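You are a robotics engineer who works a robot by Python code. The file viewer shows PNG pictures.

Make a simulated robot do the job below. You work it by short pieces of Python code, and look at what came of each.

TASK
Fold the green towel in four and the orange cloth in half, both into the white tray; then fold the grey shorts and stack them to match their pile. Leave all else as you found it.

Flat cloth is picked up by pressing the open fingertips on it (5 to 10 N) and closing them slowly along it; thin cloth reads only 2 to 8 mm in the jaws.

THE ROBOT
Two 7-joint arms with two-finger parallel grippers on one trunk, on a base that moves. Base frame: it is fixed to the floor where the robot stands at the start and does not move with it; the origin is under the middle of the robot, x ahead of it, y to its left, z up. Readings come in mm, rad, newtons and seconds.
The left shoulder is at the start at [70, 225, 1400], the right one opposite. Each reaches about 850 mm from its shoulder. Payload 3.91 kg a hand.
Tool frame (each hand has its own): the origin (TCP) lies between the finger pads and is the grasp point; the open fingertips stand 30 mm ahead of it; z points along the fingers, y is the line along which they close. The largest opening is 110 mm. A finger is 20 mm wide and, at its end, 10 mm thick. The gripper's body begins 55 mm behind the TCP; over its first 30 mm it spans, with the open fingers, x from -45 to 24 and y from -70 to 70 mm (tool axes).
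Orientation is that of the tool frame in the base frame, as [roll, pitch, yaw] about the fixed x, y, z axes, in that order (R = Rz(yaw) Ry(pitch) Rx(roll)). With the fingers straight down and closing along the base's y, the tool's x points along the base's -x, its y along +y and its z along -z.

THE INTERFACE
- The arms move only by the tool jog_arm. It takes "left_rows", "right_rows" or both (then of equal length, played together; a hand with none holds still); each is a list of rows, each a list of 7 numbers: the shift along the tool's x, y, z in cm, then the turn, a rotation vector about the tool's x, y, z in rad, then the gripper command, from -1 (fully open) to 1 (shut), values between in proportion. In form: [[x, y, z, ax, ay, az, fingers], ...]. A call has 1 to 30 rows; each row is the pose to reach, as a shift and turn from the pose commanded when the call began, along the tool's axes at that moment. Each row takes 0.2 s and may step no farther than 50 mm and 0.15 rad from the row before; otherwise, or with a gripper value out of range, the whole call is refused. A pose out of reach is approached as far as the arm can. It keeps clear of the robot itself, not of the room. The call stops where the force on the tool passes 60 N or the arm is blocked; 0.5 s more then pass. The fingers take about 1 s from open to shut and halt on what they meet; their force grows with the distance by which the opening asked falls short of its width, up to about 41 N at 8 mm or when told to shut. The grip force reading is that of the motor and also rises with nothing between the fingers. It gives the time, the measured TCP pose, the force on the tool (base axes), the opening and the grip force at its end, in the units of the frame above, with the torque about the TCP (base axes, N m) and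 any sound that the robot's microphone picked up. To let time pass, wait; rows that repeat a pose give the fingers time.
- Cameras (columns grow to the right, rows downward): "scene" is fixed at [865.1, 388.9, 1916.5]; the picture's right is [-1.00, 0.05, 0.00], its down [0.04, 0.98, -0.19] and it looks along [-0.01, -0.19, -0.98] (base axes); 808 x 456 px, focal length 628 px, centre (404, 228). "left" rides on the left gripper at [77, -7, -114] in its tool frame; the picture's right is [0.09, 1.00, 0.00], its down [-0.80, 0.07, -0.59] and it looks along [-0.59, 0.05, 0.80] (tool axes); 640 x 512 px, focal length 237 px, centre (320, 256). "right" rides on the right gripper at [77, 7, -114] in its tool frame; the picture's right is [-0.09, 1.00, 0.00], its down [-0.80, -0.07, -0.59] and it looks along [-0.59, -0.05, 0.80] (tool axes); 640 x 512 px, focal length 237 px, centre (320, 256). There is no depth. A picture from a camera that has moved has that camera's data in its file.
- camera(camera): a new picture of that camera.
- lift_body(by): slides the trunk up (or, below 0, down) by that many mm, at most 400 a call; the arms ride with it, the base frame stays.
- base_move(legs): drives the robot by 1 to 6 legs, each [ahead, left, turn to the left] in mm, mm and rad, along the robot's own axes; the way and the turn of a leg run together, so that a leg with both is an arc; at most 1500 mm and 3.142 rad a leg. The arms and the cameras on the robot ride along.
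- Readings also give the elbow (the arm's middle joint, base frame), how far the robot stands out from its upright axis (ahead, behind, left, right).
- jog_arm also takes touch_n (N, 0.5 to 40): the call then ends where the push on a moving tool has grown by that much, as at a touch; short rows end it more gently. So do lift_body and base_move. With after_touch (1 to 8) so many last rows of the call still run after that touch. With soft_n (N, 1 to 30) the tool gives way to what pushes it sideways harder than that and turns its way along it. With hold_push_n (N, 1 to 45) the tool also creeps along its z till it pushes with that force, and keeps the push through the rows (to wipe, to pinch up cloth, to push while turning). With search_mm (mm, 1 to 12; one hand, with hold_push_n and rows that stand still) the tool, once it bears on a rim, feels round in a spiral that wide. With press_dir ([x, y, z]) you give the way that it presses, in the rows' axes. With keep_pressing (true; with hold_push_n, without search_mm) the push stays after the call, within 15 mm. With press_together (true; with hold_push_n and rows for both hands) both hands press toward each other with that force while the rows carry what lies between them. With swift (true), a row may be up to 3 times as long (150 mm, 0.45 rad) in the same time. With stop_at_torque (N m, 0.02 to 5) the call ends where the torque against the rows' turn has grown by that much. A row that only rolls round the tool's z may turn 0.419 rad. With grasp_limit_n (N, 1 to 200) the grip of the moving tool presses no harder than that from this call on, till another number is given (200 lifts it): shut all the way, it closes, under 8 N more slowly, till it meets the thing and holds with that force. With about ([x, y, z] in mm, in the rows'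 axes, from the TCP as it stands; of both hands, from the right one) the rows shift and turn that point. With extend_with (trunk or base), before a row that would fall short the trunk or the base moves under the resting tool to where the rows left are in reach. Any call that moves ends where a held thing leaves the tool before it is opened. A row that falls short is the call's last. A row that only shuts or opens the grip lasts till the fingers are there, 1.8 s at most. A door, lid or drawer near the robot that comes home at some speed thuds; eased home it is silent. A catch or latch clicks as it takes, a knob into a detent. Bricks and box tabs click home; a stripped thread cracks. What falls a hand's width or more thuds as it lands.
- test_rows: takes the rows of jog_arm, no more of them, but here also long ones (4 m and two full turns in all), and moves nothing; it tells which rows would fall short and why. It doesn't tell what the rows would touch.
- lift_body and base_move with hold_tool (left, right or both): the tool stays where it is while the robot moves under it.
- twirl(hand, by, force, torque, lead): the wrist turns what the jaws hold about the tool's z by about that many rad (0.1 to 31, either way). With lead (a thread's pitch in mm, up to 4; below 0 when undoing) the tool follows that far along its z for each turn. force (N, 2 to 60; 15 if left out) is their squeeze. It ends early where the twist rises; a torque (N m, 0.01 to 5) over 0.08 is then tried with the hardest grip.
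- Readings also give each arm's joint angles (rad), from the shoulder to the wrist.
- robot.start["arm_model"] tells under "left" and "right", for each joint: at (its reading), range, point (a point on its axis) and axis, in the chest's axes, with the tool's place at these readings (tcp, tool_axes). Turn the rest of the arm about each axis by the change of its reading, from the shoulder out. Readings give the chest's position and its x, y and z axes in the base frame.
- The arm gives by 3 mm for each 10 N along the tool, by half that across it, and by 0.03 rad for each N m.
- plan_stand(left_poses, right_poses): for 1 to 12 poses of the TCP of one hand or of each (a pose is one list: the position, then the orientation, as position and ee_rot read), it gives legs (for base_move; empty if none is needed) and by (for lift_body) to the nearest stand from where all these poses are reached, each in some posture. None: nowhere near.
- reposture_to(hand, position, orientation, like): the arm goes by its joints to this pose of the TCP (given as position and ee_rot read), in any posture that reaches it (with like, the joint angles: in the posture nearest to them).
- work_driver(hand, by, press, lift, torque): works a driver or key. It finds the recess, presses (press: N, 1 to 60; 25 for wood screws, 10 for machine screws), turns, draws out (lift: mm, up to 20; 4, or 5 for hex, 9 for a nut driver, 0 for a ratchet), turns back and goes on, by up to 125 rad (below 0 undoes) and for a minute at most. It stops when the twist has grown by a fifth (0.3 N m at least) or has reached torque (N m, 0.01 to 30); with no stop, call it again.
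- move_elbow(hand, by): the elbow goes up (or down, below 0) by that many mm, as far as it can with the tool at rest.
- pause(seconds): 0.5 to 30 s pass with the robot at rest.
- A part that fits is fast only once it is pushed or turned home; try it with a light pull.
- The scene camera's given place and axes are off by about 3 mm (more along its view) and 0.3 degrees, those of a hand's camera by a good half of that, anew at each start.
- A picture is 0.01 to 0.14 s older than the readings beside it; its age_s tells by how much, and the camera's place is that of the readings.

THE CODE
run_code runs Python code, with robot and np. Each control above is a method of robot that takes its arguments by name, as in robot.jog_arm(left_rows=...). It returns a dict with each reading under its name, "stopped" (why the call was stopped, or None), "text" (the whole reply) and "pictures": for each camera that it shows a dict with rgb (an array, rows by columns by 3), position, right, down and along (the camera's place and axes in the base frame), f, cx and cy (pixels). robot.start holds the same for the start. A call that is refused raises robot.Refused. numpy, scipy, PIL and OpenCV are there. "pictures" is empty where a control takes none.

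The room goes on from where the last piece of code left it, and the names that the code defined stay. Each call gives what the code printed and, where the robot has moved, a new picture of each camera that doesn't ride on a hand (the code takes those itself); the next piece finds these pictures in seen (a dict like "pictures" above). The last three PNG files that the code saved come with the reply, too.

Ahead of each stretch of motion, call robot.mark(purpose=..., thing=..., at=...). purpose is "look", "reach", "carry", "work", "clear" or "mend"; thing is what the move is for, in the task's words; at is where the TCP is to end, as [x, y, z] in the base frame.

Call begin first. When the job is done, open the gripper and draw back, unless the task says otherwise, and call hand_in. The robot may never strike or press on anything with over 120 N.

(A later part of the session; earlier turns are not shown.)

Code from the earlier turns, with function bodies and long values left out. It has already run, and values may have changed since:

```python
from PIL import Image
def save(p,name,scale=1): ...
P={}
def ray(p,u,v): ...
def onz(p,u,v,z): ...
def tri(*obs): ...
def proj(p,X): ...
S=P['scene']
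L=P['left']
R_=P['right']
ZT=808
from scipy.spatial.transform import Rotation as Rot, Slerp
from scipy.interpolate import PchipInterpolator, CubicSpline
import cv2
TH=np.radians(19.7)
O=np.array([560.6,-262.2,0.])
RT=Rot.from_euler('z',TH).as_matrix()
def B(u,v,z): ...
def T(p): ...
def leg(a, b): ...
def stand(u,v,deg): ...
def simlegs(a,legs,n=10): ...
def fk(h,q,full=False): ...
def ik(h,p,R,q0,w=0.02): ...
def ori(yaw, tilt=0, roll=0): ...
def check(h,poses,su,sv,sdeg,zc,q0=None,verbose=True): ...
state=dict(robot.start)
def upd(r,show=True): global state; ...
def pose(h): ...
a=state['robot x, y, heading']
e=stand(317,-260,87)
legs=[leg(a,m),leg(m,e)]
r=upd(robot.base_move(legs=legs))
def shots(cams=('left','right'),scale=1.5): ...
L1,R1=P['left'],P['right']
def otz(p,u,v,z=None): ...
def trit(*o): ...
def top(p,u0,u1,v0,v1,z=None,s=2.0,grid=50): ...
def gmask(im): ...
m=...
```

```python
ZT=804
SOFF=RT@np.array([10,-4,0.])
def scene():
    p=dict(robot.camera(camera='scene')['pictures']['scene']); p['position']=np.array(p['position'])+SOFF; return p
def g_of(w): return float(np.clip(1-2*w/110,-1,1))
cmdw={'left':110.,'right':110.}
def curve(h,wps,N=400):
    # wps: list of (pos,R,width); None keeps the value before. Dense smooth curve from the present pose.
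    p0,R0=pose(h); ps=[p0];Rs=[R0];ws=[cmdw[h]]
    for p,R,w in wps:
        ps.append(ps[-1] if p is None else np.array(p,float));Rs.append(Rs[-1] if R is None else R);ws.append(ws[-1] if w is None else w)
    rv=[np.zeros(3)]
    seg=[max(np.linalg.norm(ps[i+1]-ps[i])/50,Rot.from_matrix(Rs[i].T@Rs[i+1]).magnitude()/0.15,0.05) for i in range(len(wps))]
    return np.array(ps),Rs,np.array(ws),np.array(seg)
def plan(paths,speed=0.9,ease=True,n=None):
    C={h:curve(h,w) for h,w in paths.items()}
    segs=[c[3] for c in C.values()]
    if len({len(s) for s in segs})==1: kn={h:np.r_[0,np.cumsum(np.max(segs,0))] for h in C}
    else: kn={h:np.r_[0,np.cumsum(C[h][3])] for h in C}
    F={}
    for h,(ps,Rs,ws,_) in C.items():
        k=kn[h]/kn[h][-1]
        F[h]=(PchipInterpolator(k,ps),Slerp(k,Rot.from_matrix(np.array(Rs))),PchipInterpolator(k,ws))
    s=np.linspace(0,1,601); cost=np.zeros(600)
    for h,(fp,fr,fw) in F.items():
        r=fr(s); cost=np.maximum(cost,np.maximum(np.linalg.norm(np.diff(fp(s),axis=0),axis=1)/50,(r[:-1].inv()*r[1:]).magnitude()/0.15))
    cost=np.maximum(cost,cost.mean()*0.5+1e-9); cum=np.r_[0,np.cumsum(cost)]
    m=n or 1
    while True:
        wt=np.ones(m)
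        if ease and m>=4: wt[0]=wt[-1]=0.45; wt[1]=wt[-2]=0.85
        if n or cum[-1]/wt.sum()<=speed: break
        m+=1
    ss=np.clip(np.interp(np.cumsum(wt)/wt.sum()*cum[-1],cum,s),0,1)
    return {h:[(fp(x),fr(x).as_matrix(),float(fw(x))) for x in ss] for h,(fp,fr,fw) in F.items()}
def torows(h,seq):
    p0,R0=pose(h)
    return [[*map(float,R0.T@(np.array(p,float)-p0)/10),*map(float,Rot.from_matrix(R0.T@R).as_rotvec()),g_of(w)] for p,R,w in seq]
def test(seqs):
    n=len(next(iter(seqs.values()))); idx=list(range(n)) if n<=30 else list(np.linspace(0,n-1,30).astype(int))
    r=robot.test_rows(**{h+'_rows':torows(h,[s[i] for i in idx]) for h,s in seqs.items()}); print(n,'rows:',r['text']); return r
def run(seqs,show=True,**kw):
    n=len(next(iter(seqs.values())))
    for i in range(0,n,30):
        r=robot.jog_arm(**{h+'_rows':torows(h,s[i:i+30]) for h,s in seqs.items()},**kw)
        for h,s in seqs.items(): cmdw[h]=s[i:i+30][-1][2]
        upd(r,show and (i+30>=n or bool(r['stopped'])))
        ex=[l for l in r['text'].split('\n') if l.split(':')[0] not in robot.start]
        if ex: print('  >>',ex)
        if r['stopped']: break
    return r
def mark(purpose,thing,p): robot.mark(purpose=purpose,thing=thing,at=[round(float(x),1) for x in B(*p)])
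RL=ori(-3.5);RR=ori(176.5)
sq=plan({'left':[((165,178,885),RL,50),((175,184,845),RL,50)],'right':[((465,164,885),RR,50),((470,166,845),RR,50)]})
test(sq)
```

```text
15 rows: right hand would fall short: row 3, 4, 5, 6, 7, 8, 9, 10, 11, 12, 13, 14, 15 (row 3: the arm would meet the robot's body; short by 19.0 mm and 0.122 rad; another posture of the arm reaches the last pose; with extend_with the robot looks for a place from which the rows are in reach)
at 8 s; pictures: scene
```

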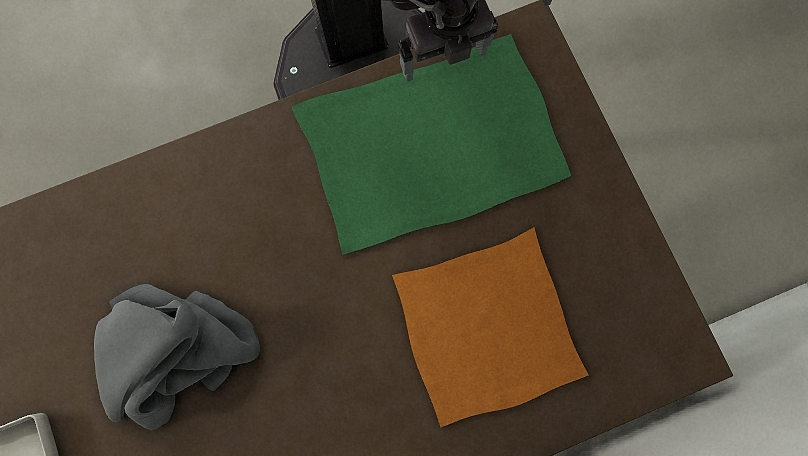

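```python
appr={'left':[((110,130,915),ori(45),75),((168,180,875),RL,50),((175,184,845),RL,50)],
      'right':[((410,160,950),ori(100),75),((466,165,875),RR,50),((470,166,845),RR,50)]}
test(plan(appr))
def tiltv(R,deg): return Rot.from_rotvec(np.radians(deg)*np.array([np.cos(np.radians(-3.5)),np.sin(np.radians(-3.5)),0])).as_matrix()@R   # fingers toward +v
print(tiltv(RL,30)[:,2])
dv=np.array([np.sin(np.radians(3.5)),np.cos(np.radians(3.5)),0])
pl=np.array([175,184,0.]);pr=np.array([470,166,0.])
def both(lst): return {'left':[(pl+dv*a+[0,0,z],tiltv(RL,t),w) for a,z,t,w in lst],'right':[(pr+dv*a+[0,0,z],tiltv(RR,t),w) for a,z,t,w in lst]}
f=both([(20,900,0,0),(70,985,0,0),(-20,920,15,0),(-130,845,35,0)])
full={h:appr[h]+f[h] for h in f}
test(plan(full))
```

```text
18 rows: right hand would fall short: row 9, 10, 11, 12, 13, 14, 15, 16, 17, 18 (row 9: the arm would meet the robot's body; short by 8.0 mm and 0.122 rad; another posture of the arm reaches the last pose; with extend_with the robot looks for a place from which the rows are in reach)
[ 0.   0.5 -0.9]
27 rows: right hand would fall short: row 9, 10, 11, 12, 13, 14, 15, 16, 17, 18, 19, 20, 21, 22, 23 (row 9: the arm would meet the robot's body; short by 8.0 mm and 0.122 rad; another posture of the arm reaches the last pose; with extend_with the robot looks for a place from which the rows are in reach)
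at 8 s; pictures: scene
```

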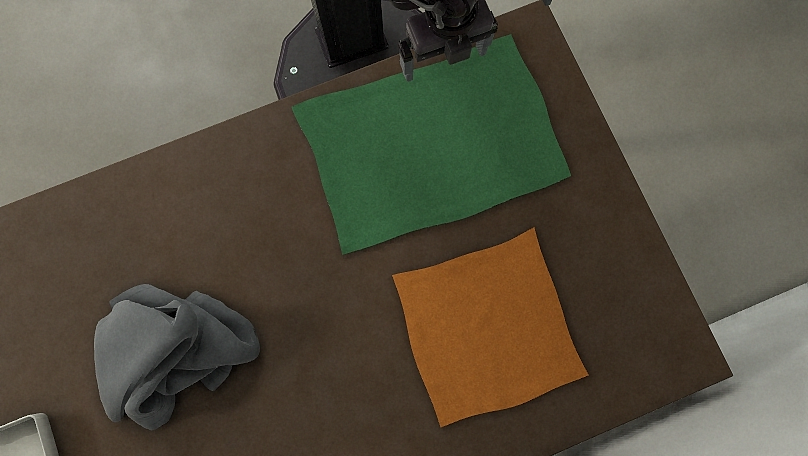

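```python
RR=ori(-3.5)
appr={'left':[((165,178,885),RL,50),((175,184,845),RL,50)],'right':[((465,164,885),RR,50),((470,166,845),RR,50)]}
test(plan(appr))
f=both([(20,900,0,0),(70,985,0,0),(-20,920,15,0),(-130,845,35,0)])
test(plan({h:appr[h]+f[h] for h in f}))
```

```text
15 rows: every row is in reach
24 rows: every row is in reach
at 8 s; pictures: scene
```

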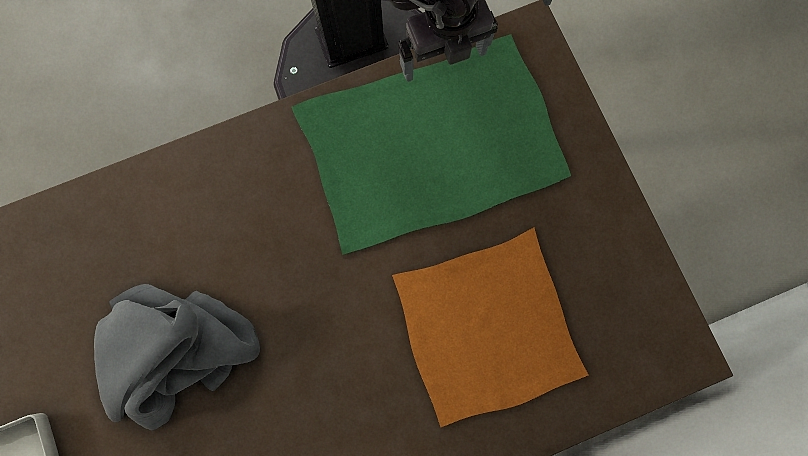

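```python
mark('reach','green towel',(175,184,845))
run(plan(appr))
shots()
for c in('left','right'):
    m=gmask(top(P[c],0,600,-20,400,z=806,grid=0))
    print(c,[(u,float(400-np.where(m[:,u*2])[0].max()/2),float(400-np.where(m[:,u*2])[0].min()/2)) for u in(120,150,175,200,400,440,470,500) if m[:,u*2].any()])
```

```text
t=11.9 stopped=None base uv=[ 332.5 -247.4] 88.1 chest z=1400
   left [175.5 183.8 845.4] fingers [ 0. -0. -1.] fwd [ 1.   -0.06  0.  ] w 51.1 gf 0.0 F [ 0.3 -0.4  0.9] q [-0.05 -0.03 -0.19  1.5   0.28 -1.45 -1.7 ]
   right [470.6 165.2 846. ] fingers [ 0. -0. -1.] fwd [ 1.   -0.06  0.  ] w 51.1 gf 0.1 F [ 0.1 -2.4  0.6] q [-0.05 -0.06 -0.31  1.48  0.55 -1.44  1.37]
  >> ["left joints allow a turn about the tool's z of: [4.189, -1.047]", "right joints allow a turn about the tool's z of: [0.698, -6.283]"]
left [(120, 32.5, 330.0), (150, 32.0, 331.0), (175, 33.0, 330.5), (200, 35.0, 329.0), (400, 149.5, 247.5)]
right [(400, 24.0, 320.0), (440, 19.5, 316.5), (470, 14.5, 316.0), (500, 12.5, 314.5)]
at 12 s; pictures: scene, left.png, right.png
```

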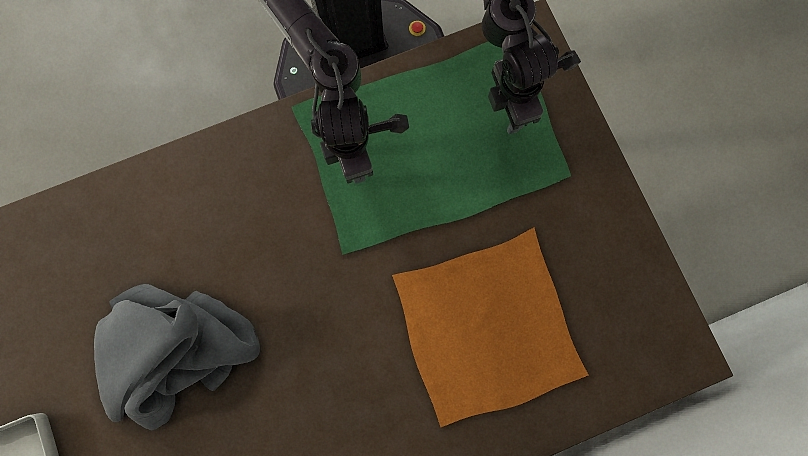

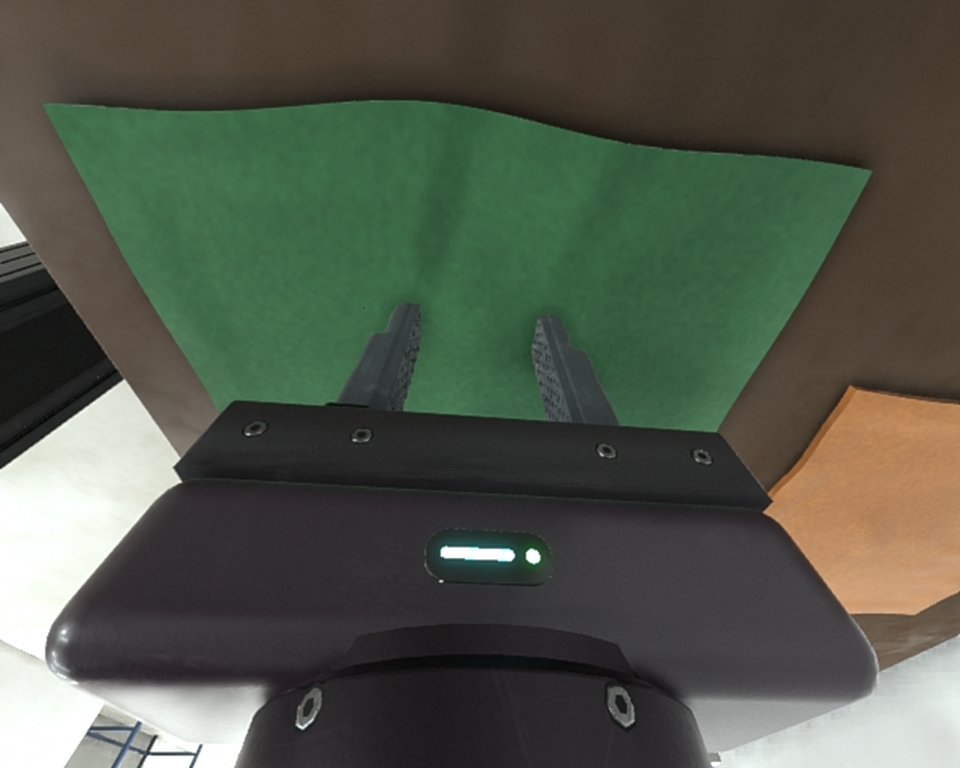

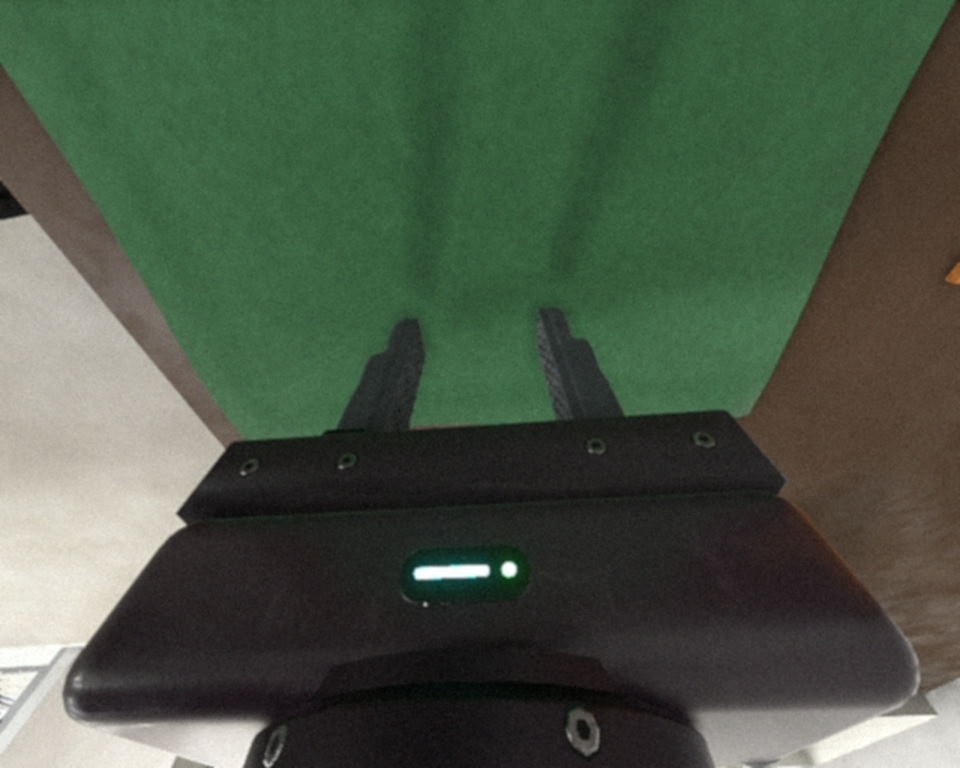

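```python
def pinch(hands,w0,f=7,wait=7,step=7,dz=0,**kw):
    ws=[w0]*wait+[w for w in np.arange(w0-step,11.9,-step)]+[0,0]
    seqs={}
    for h in hands:
        p,R=pose(h); seqs[h]=[(p,R,w) for w in ws]
    r=robot.jog_arm(**{h+'_rows':[[0,0,dz/10,0,0,0,g_of(w)] for w in ws] for h in hands},hold_push_n=f,**kw)
    for h in hands: cmdw[h]=0.
    upd(r); print('  >>',[l for l in r['text'].split('\n') if l.split(':')[0] not in robot.start]); return r
mark('work','green towel',(175,184,836))
pinch(['left','right'],50)
shots()
```

```text
t=22.5 stopped=None base uv=[ 332.5 -247.4] 88.1 chest z=1400
   left [175.7 183.6 833.4] fingers [ 0.    0.01 -1.  ] fwd [ 1.   -0.06 -0.  ] w 5.5 gf 7.6 F [-1.1 -1.9  7. ] q [-0.05 -0.04 -0.18  1.46  0.27 -1.4  -1.69]
   right [469.8 166.4 833.5] fingers [ 0.  0. -1.] fwd [ 1.   -0.06  0.  ] w 5.9 gf 6.3 F [0.3 0.3 6.6] q [-0.04 -0.08 -0.28  1.43  0.53 -1.39  1.36]
  >> ['left_mean force: [-0.62, -1.46, 5.75]', 'right_mean force: [0.56, -0.25, 5.75]', "left joints allow a turn about the tool's z of: [4.189, -0.873]", "right joints allow a turn about the tool's z of: [0.349, -6.283]"]
at 23 s; pictures: scene, left.png, right.png
```

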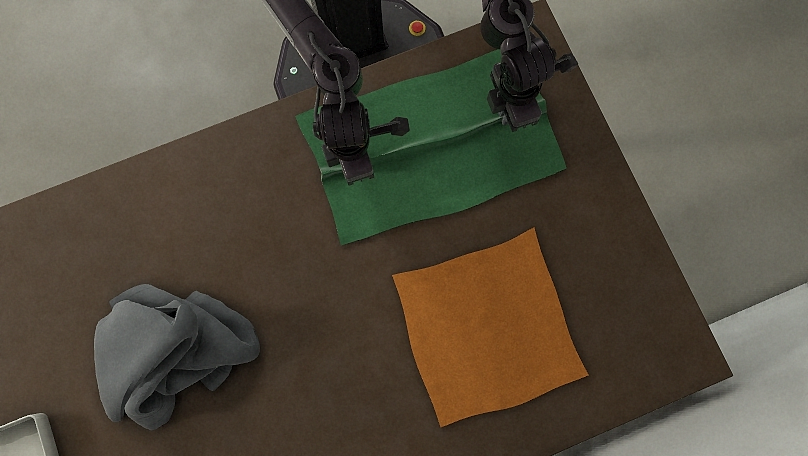

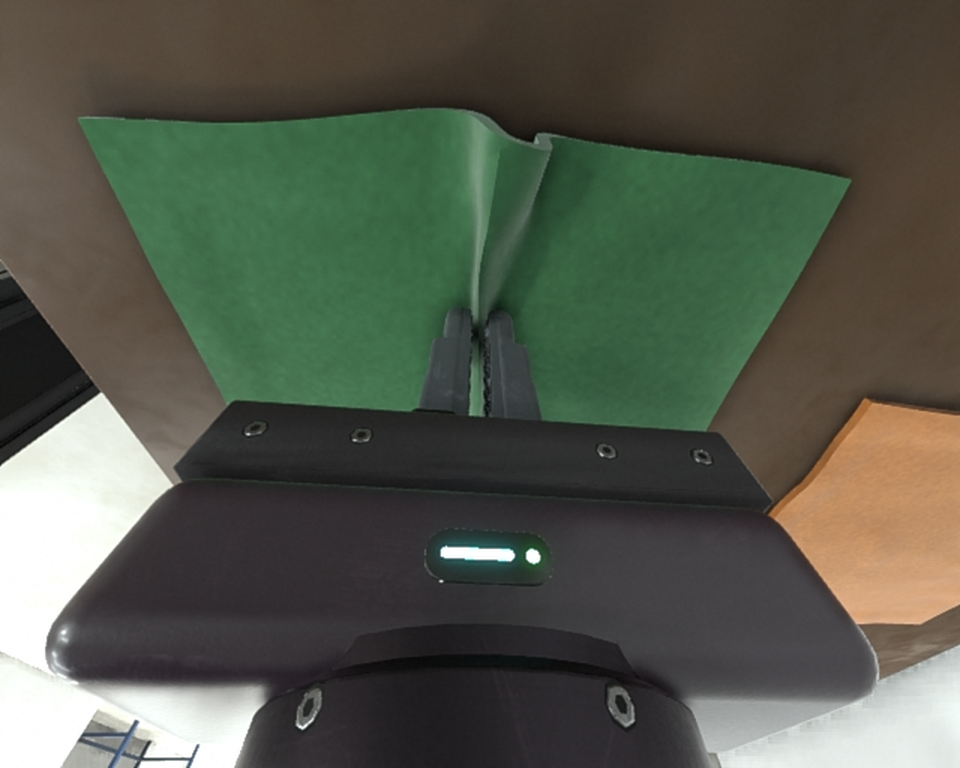

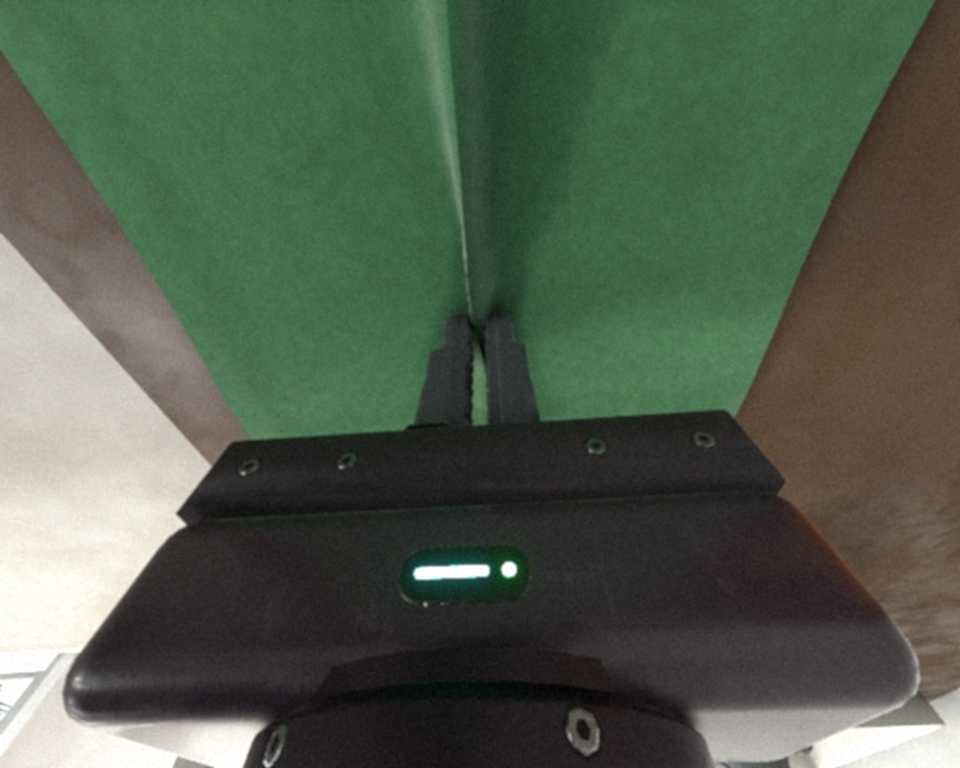

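```python
ZT=802
for c in('left','right'):
    m=gmask(top(P[c],0,600,-20,400,z=806,grid=0))
    print(c,[(u,float(400-np.where(m[:,u*2])[0].max()/2),float(400-np.where(m[:,u*2])[0].min()/2)) for u in(120,150,175,200,440,470,500) if m[:,u*2].any()])
r=robot.camera(camera='left');print(r['text'])
```

```text
left [(120, 54.0, 314.0), (150, 53.5, 314.0), (175, 54.5, 313.0), (200, 55.0, 312.0)]
right [(440, 39.5, 300.0), (470, 36.0, 298.0), (500, 33.0, 297.0)]
taken
at 23 s; pictures: none, as the robot has not moved
```

```python
mark('work','green towel',(179,244,980))
run(plan(both([(5,880,0,0),(60,980,0,0)]),speed=0.5))
shots()
```

```text
t=25.1 stopped=None base uv=[ 332.5 -247.4] 88.1 chest z=1400
   left [178.5 243.7 977.3] fingers [-0. -0. -1.] fwd [ 1.   -0.06 -0.  ] w 5.5 gf 6.1 F [-1.2 -0.4 -0.4] q [ 0.15  0.03 -0.23  1.66  0.25 -1.81 -1.62]
   right [474.7 225.5 976.4] fingers [-0.   -0.01 -1.  ] fwd [ 1.   -0.06 -0.  ] w 5.5 gf 4.3 F [-0.7 -1.3 -0.1] q [ 0.19  0.07 -0.43  1.64  0.6  -1.83  1.42]
  >> ["left joints allow a turn about the tool's z of: [1.92, -1.047]", "right joints allow a turn about the tool's z of: [2.094, -1.396]"]
at 26 s; pictures: scene, left.png, right.png
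```

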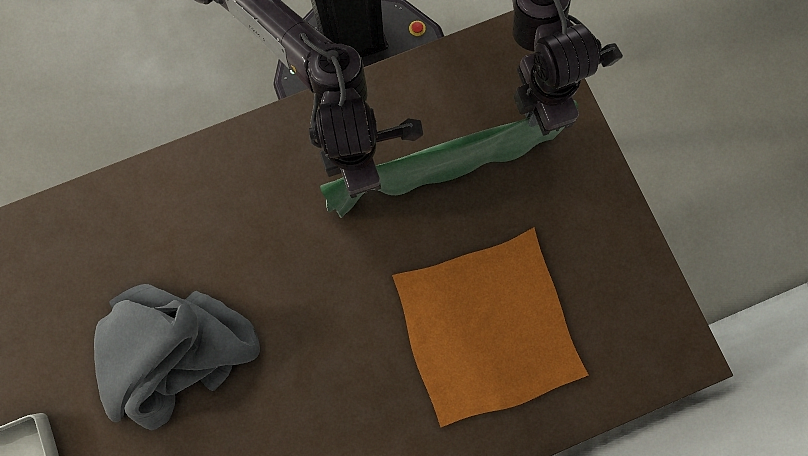

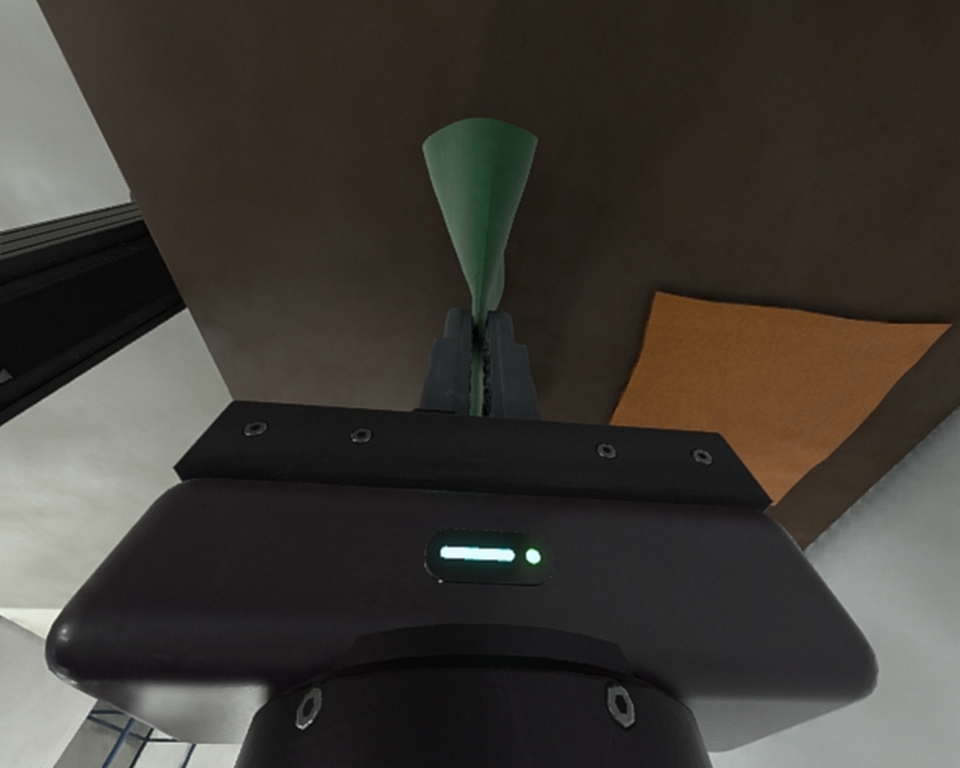

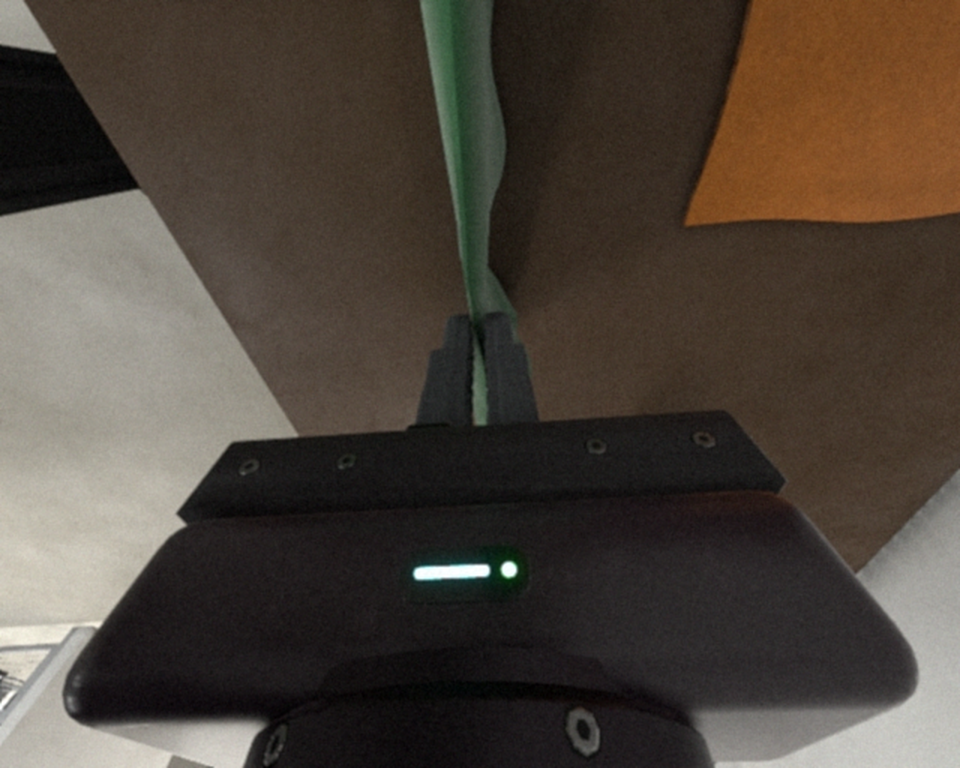

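```python
def tipwp(a,z,t,w): return (a-30*np.sin(np.radians(t)),z+30*np.cos(np.radians(t)),t,w)
lay=both([tipwp(25,930,6,0),tipwp(-45,868,22,0),tipwp(-108,817,36,0)])
sq=plan(lay,speed=0.45); test(sq)
mark('work','green towel',lay['left'][-1][0])
run(sq)
shots()
```

```text
12 rows: every row is in reach
t=30.5 stopped=None base uv=[ 332.5 -247.4] 88.1 chest z=1400
   left [168.3  58.5 841. ] fingers [ 0.04  0.58 -0.81] fwd [ 1.   -0.06  0.01] w 5.1 gf 5.6 F [-1.6  0.2  0. ] q [-0.74  0.08 -0.23  1.87  0.21 -0.5  -1.57]
   right [461.4  40.6 840.4] fingers [ 0.04  0.59 -0.81] fwd [ 1.   -0.07 -0.  ] w 3.5 gf 41.2 F [-0.4 -1.5  1.6] q [-0.67  0.15 -0.5   1.82  0.53 -0.49  1.62]
  >> ["left joints allow a turn about the tool's z of: [3.142, -0.698]", "right joints allow a turn about the tool's z of: [1.047, -6.283]"]
at 31 s; pictures: scene, left.png, right.png
```

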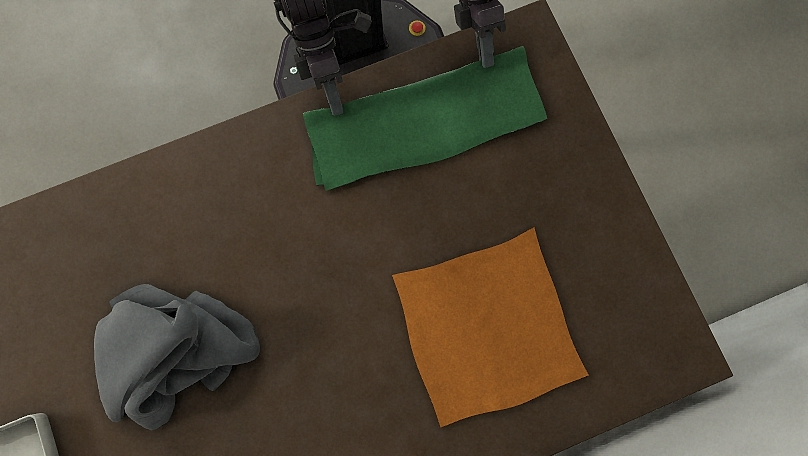

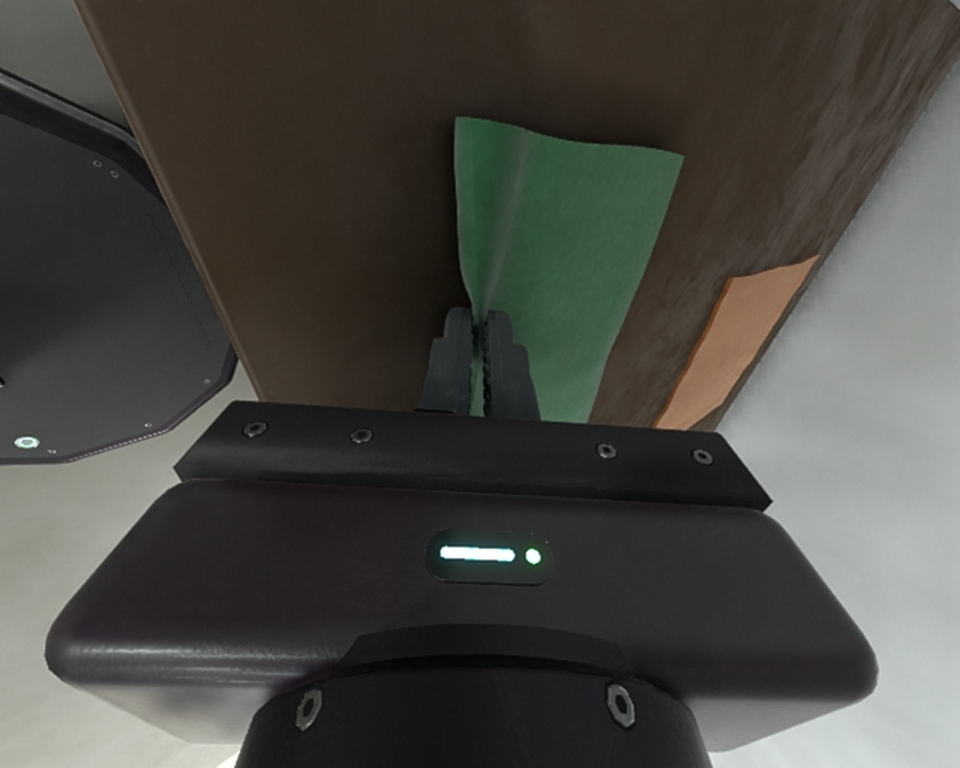

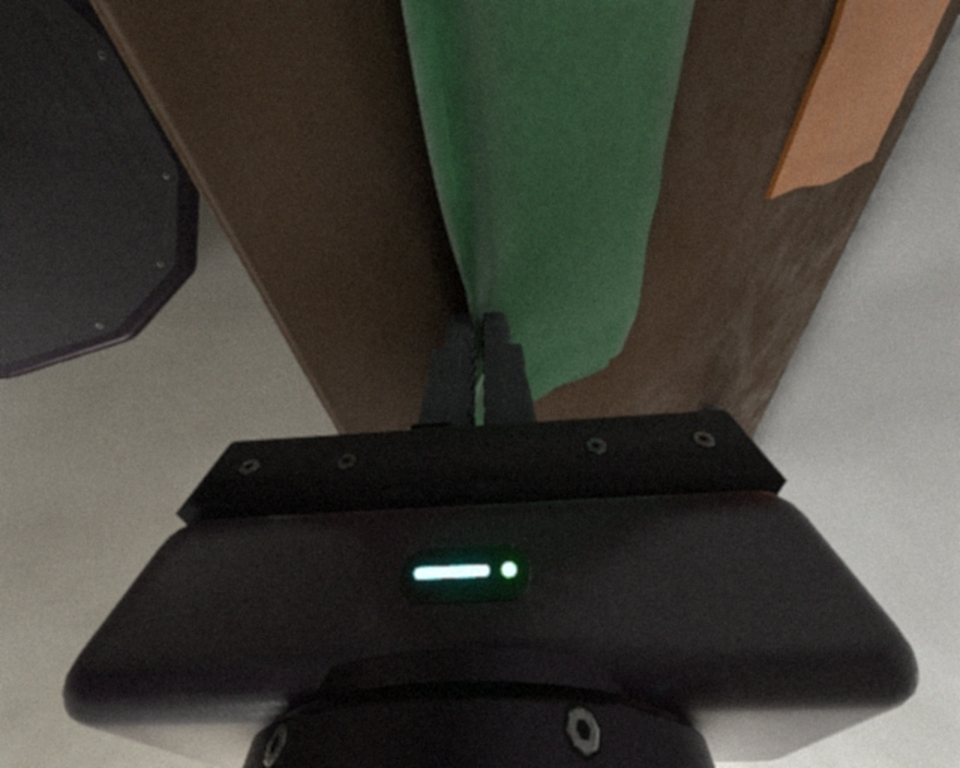

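```python
Sx=scene()
im=top(Sx,0,700,-20,300,z=808,s=2);Image.fromarray(im).save('t.png')
m=gmask(top(Sx,0,700,-20,300,z=808,s=2,grid=0))
for v in(60,80,100,120,140,160,180):
    c=np.where(m[int((300-v)*2)])[0]; print(v,c.min()/2,c.max()/2,(c.min()+c.max())/4)
for u in(280,320,360):
    c=np.where(m[:,u*2])[0]; print(u,300-c.max()/2,300-c.min()/2)
pL,RLn=pose('left');pR,RRn=pose('right')
Y=ori(86.5)
for top_ in [((400,130,1075),ori(60)),((420,130,1090),ori(-3.5,0,20)),((340,120,1060),Y)]:
    test(plan({'right':[(pR-RRn[:,2]*45,RRn,24),((350,110,885),ori(75),60),((322,122,848),Y,60),((330,122,950),Y,0),(top_[0],top_[1],0)]}))
```

```text
60 308.5 529.0 418.75
80 91.5 530.0 310.75
100 96.5 532.5 314.5
120 100.0 538.0 319.0
140 101.5 544.5 323.0
160 102.5 548.5 325.5
180 104.0 538.5 321.25
280 62.0 217.0
320 59.5 216.0
360 55.0 210.5
21 rows: right hand would fall short: row 20, 21 (row 20: joint 6 at its end (1 is at the shoulder); short by 19.0 mm and 0.052 rad; another posture of the arm reaches the last pose; with extend_with the robot looks for a place from which the rows are in reach)
30 rows: every row is in reach
20 rows: right hand would fall short: row 20 (row 20: joint 6 at its end (1 is at the shoulder); short by 13.0 mm and 0.0 rad; another posture of the arm reaches the last pose; with extend_with the robot looks for a place from which the rows are in reach)
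at 31 s; pictures: scene, t.png
```

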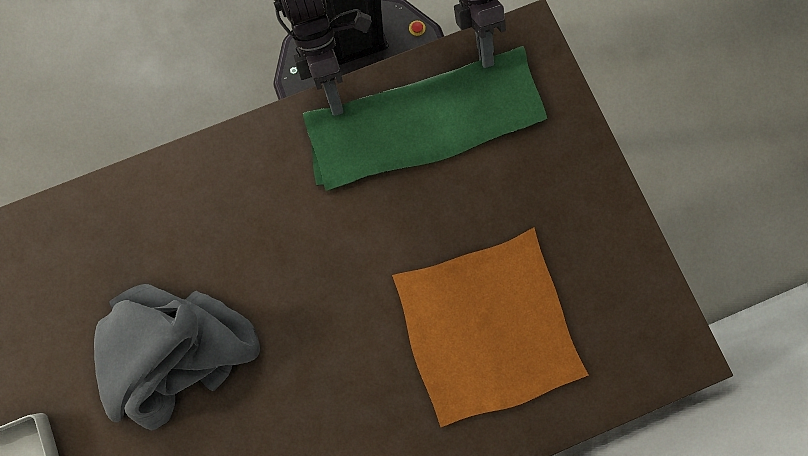

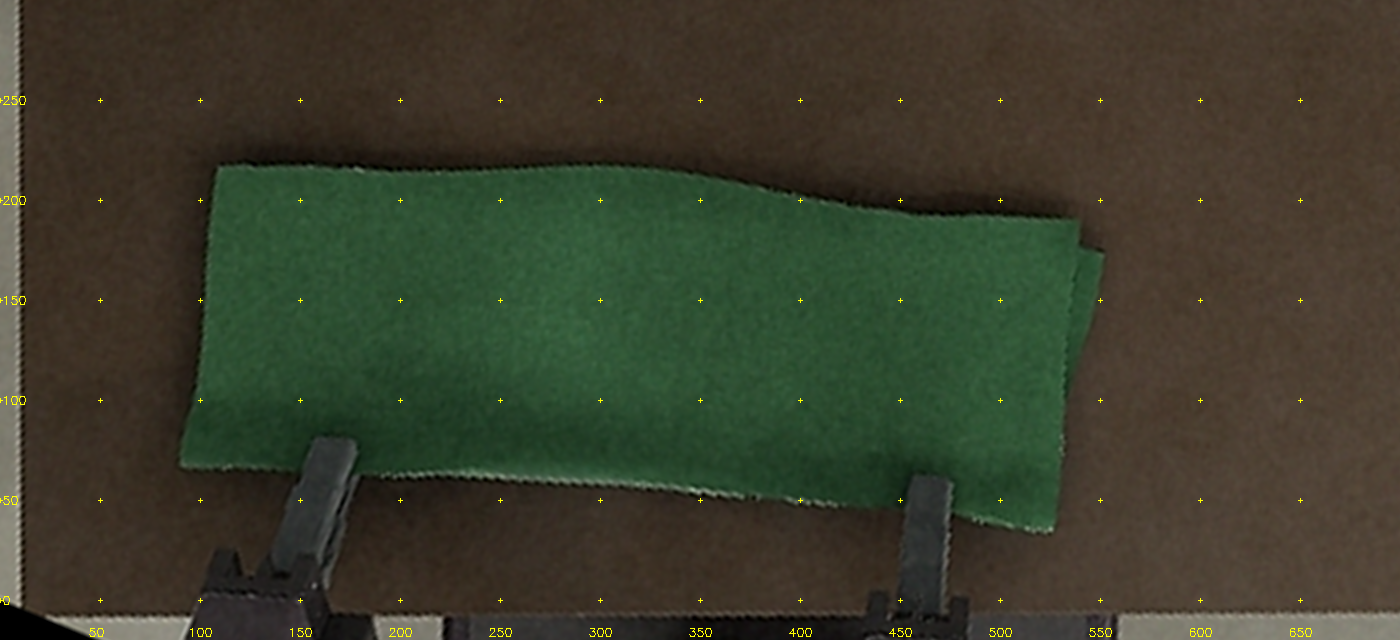

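```python
mark('clear','green towel',pR-RRn[:,2]*45)
rel={'left':[(pL,RLn,24),(pL-RLn[:,2]*8,RLn,24)],'right':[(pR,RRn,24),(pR-RRn[:,2]*8,RRn,24)]}
run(rel,show=False)
go={'left':[(pL-RLn[:,2]*50,RLn,24),((140,25,940),tiltv(RL,30),40),((115,30,985),tiltv(RL,25),50)],
    'right':[(pR-RRn[:,2]*50,RRn,24),((365,105,895),ori(62,8),60),((319,133,852),Y,60)]}
sq=plan(go); test(sq)
mark('reach','green towel',(319,133,852))
run(sq); shots()
Sx=scene();Image.fromarray(np.vstack([top(Sx,0,700,-20,300,z=809,s=1.6),top(P['right'],0,700,-20,300,z=809,s=1.6)])).save('t.png')
```

```text
>> ["left joints allow a turn about the tool's z of: [3.142, -0.698]", "right joints allow a turn about the tool's z of: [1.047, -6.283]"]
16 rows: every row is in reach
t=36.3 stopped=None base uv=[ 332.5 -247.4] 88.1 chest z=1400
   left [114.1  30.  984.6] fingers [ 0.03  0.43 -0.9 ] fwd [ 1.   -0.06  0.01] w 49.9 gf 0.0 F [-2.5 -0.6  0.2] q [-0.98  0.12 -0.    2.44 -0.06 -1.02 -1.43]
   right [319.4 132.5 852.4] fingers [-0.  0. -1.] fwd [0.06 1.   0.  ] w 60.5 gf 0.1 F [-0.4 -1.   1.1] q [ 0.03 -0.07 -0.7   1.39  0.34 -1.45  0.39]
  >> ["left joints allow a turn about the tool's z of: [2.793, -0.524]", "right joints allow a turn about the tool's z of: [0.524, -6.283]"]
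at 36 s; pictures: scene, left.png, right.png, t.png
```

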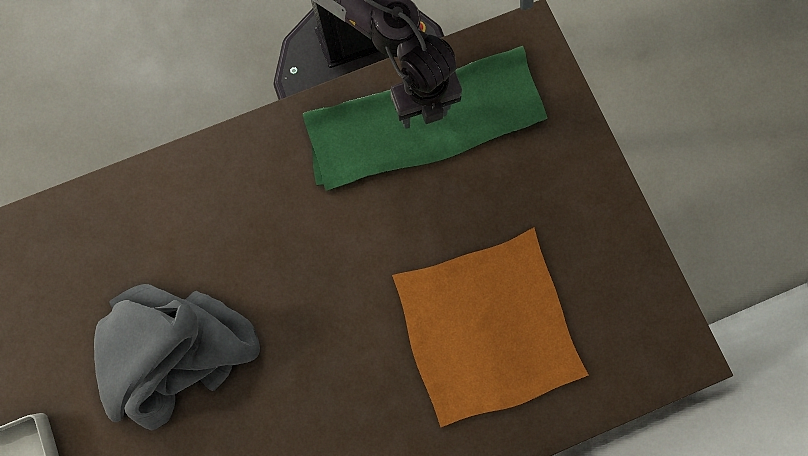

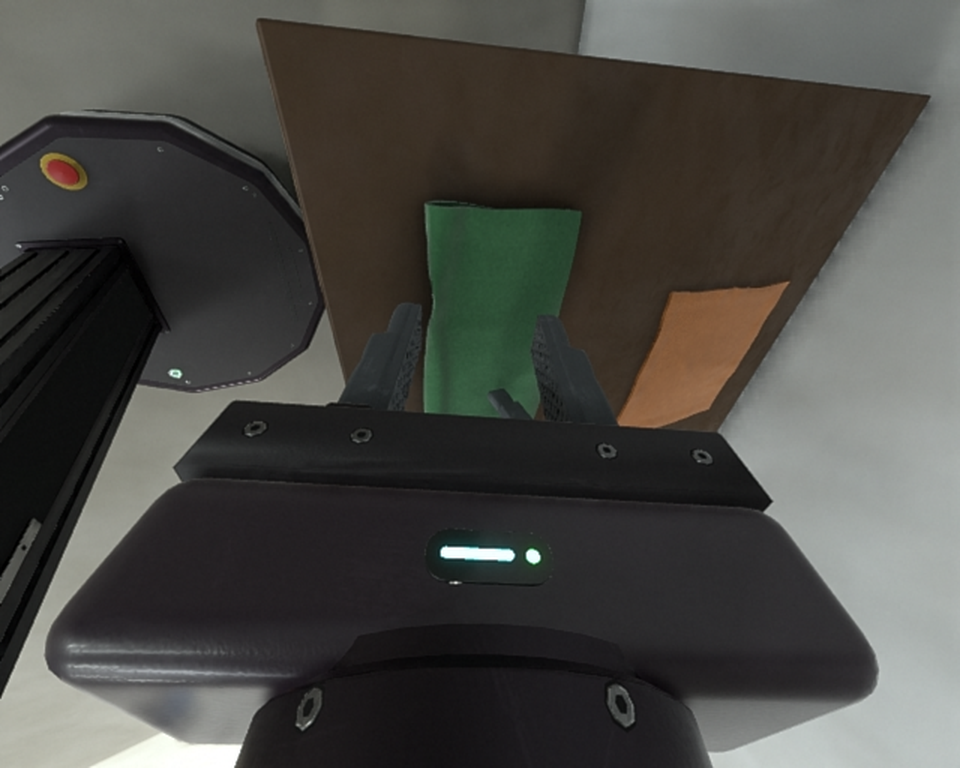

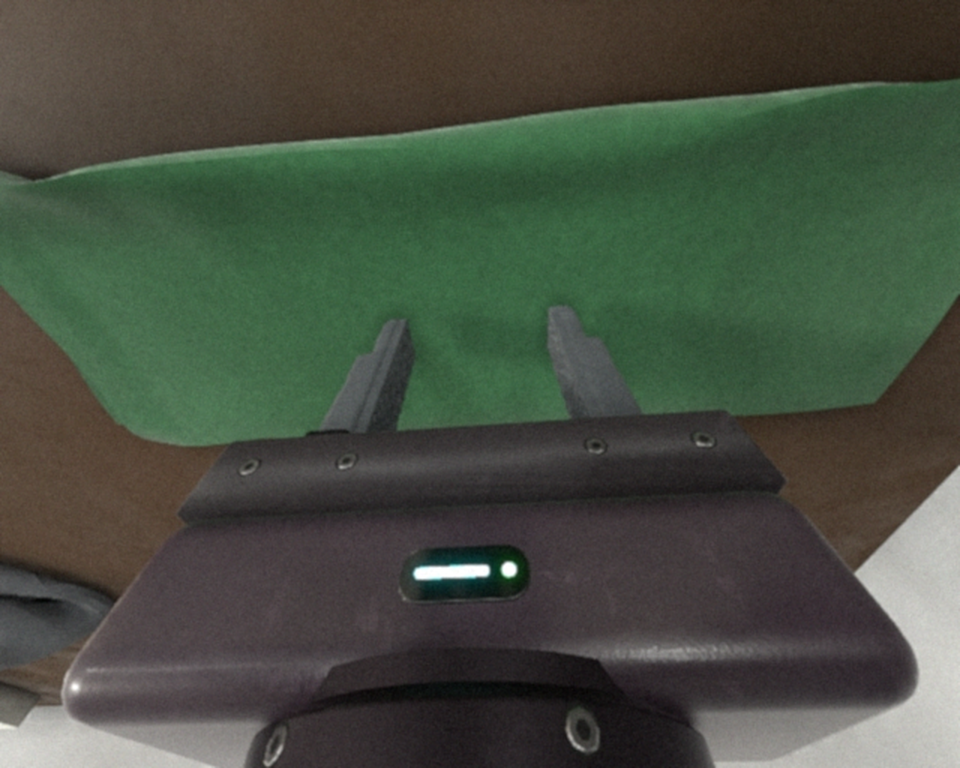

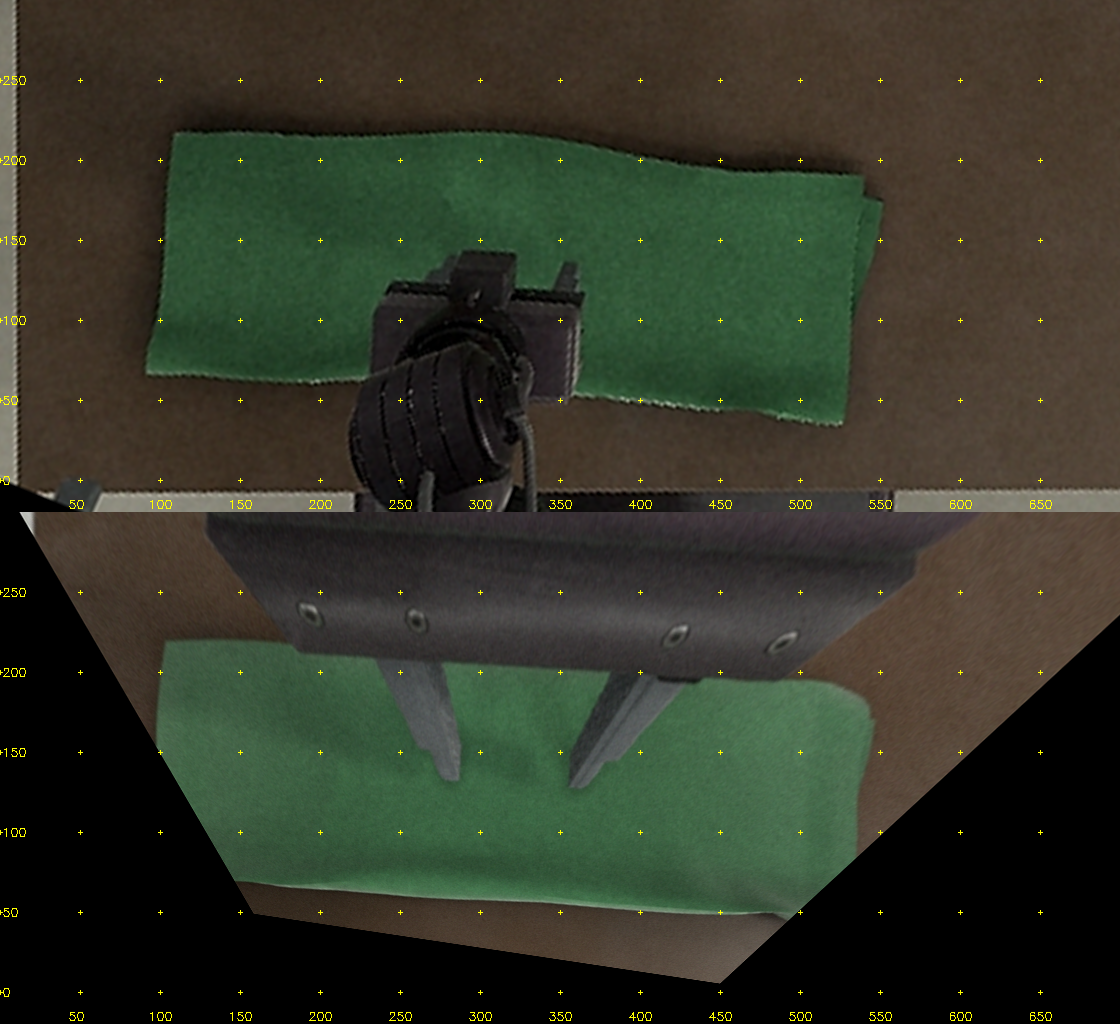

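```python
mark('work','green towel',(319,133,836))
pinch(['right'],60,f=8,wait=8,step=9)
shots()
Sx=scene();Image.fromarray(top(Sx,0,700,-20,300,z=809,s=2)).save('t.png')
```

```text
t=41.5 stopped=None base uv=[ 332.5 -247.4] 88.1 chest z=1400
   left [114.1  29.9 984.7] fingers [ 0.03  0.43 -0.9 ] fwd [ 1.   -0.06  0.01] w 49.9 gf 0.1 F [-2.5 -0.5  0.3] q [-0.98  0.12 -0.    2.44 -0.06 -1.02 -1.43]
   right [317.9 133.5 837.8] fingers [-0. -0. -1.] fwd [ 0.06  1.   -0.  ] w 8.6 gf 40.7 F [-0.2  0.4  7.9] q [ 0.03 -0.09 -0.68  1.33  0.32 -1.41  0.39]
  >> ['left_mean force: [-2.18, -1.37, 0.21]', 'right_mean force: [0.12, -0.87, 5.33]', "right joints allow a turn about the tool's z of: [0.349, -6.109]"]
at 42 s; pictures: scene, left.png, right.png, t.png
```

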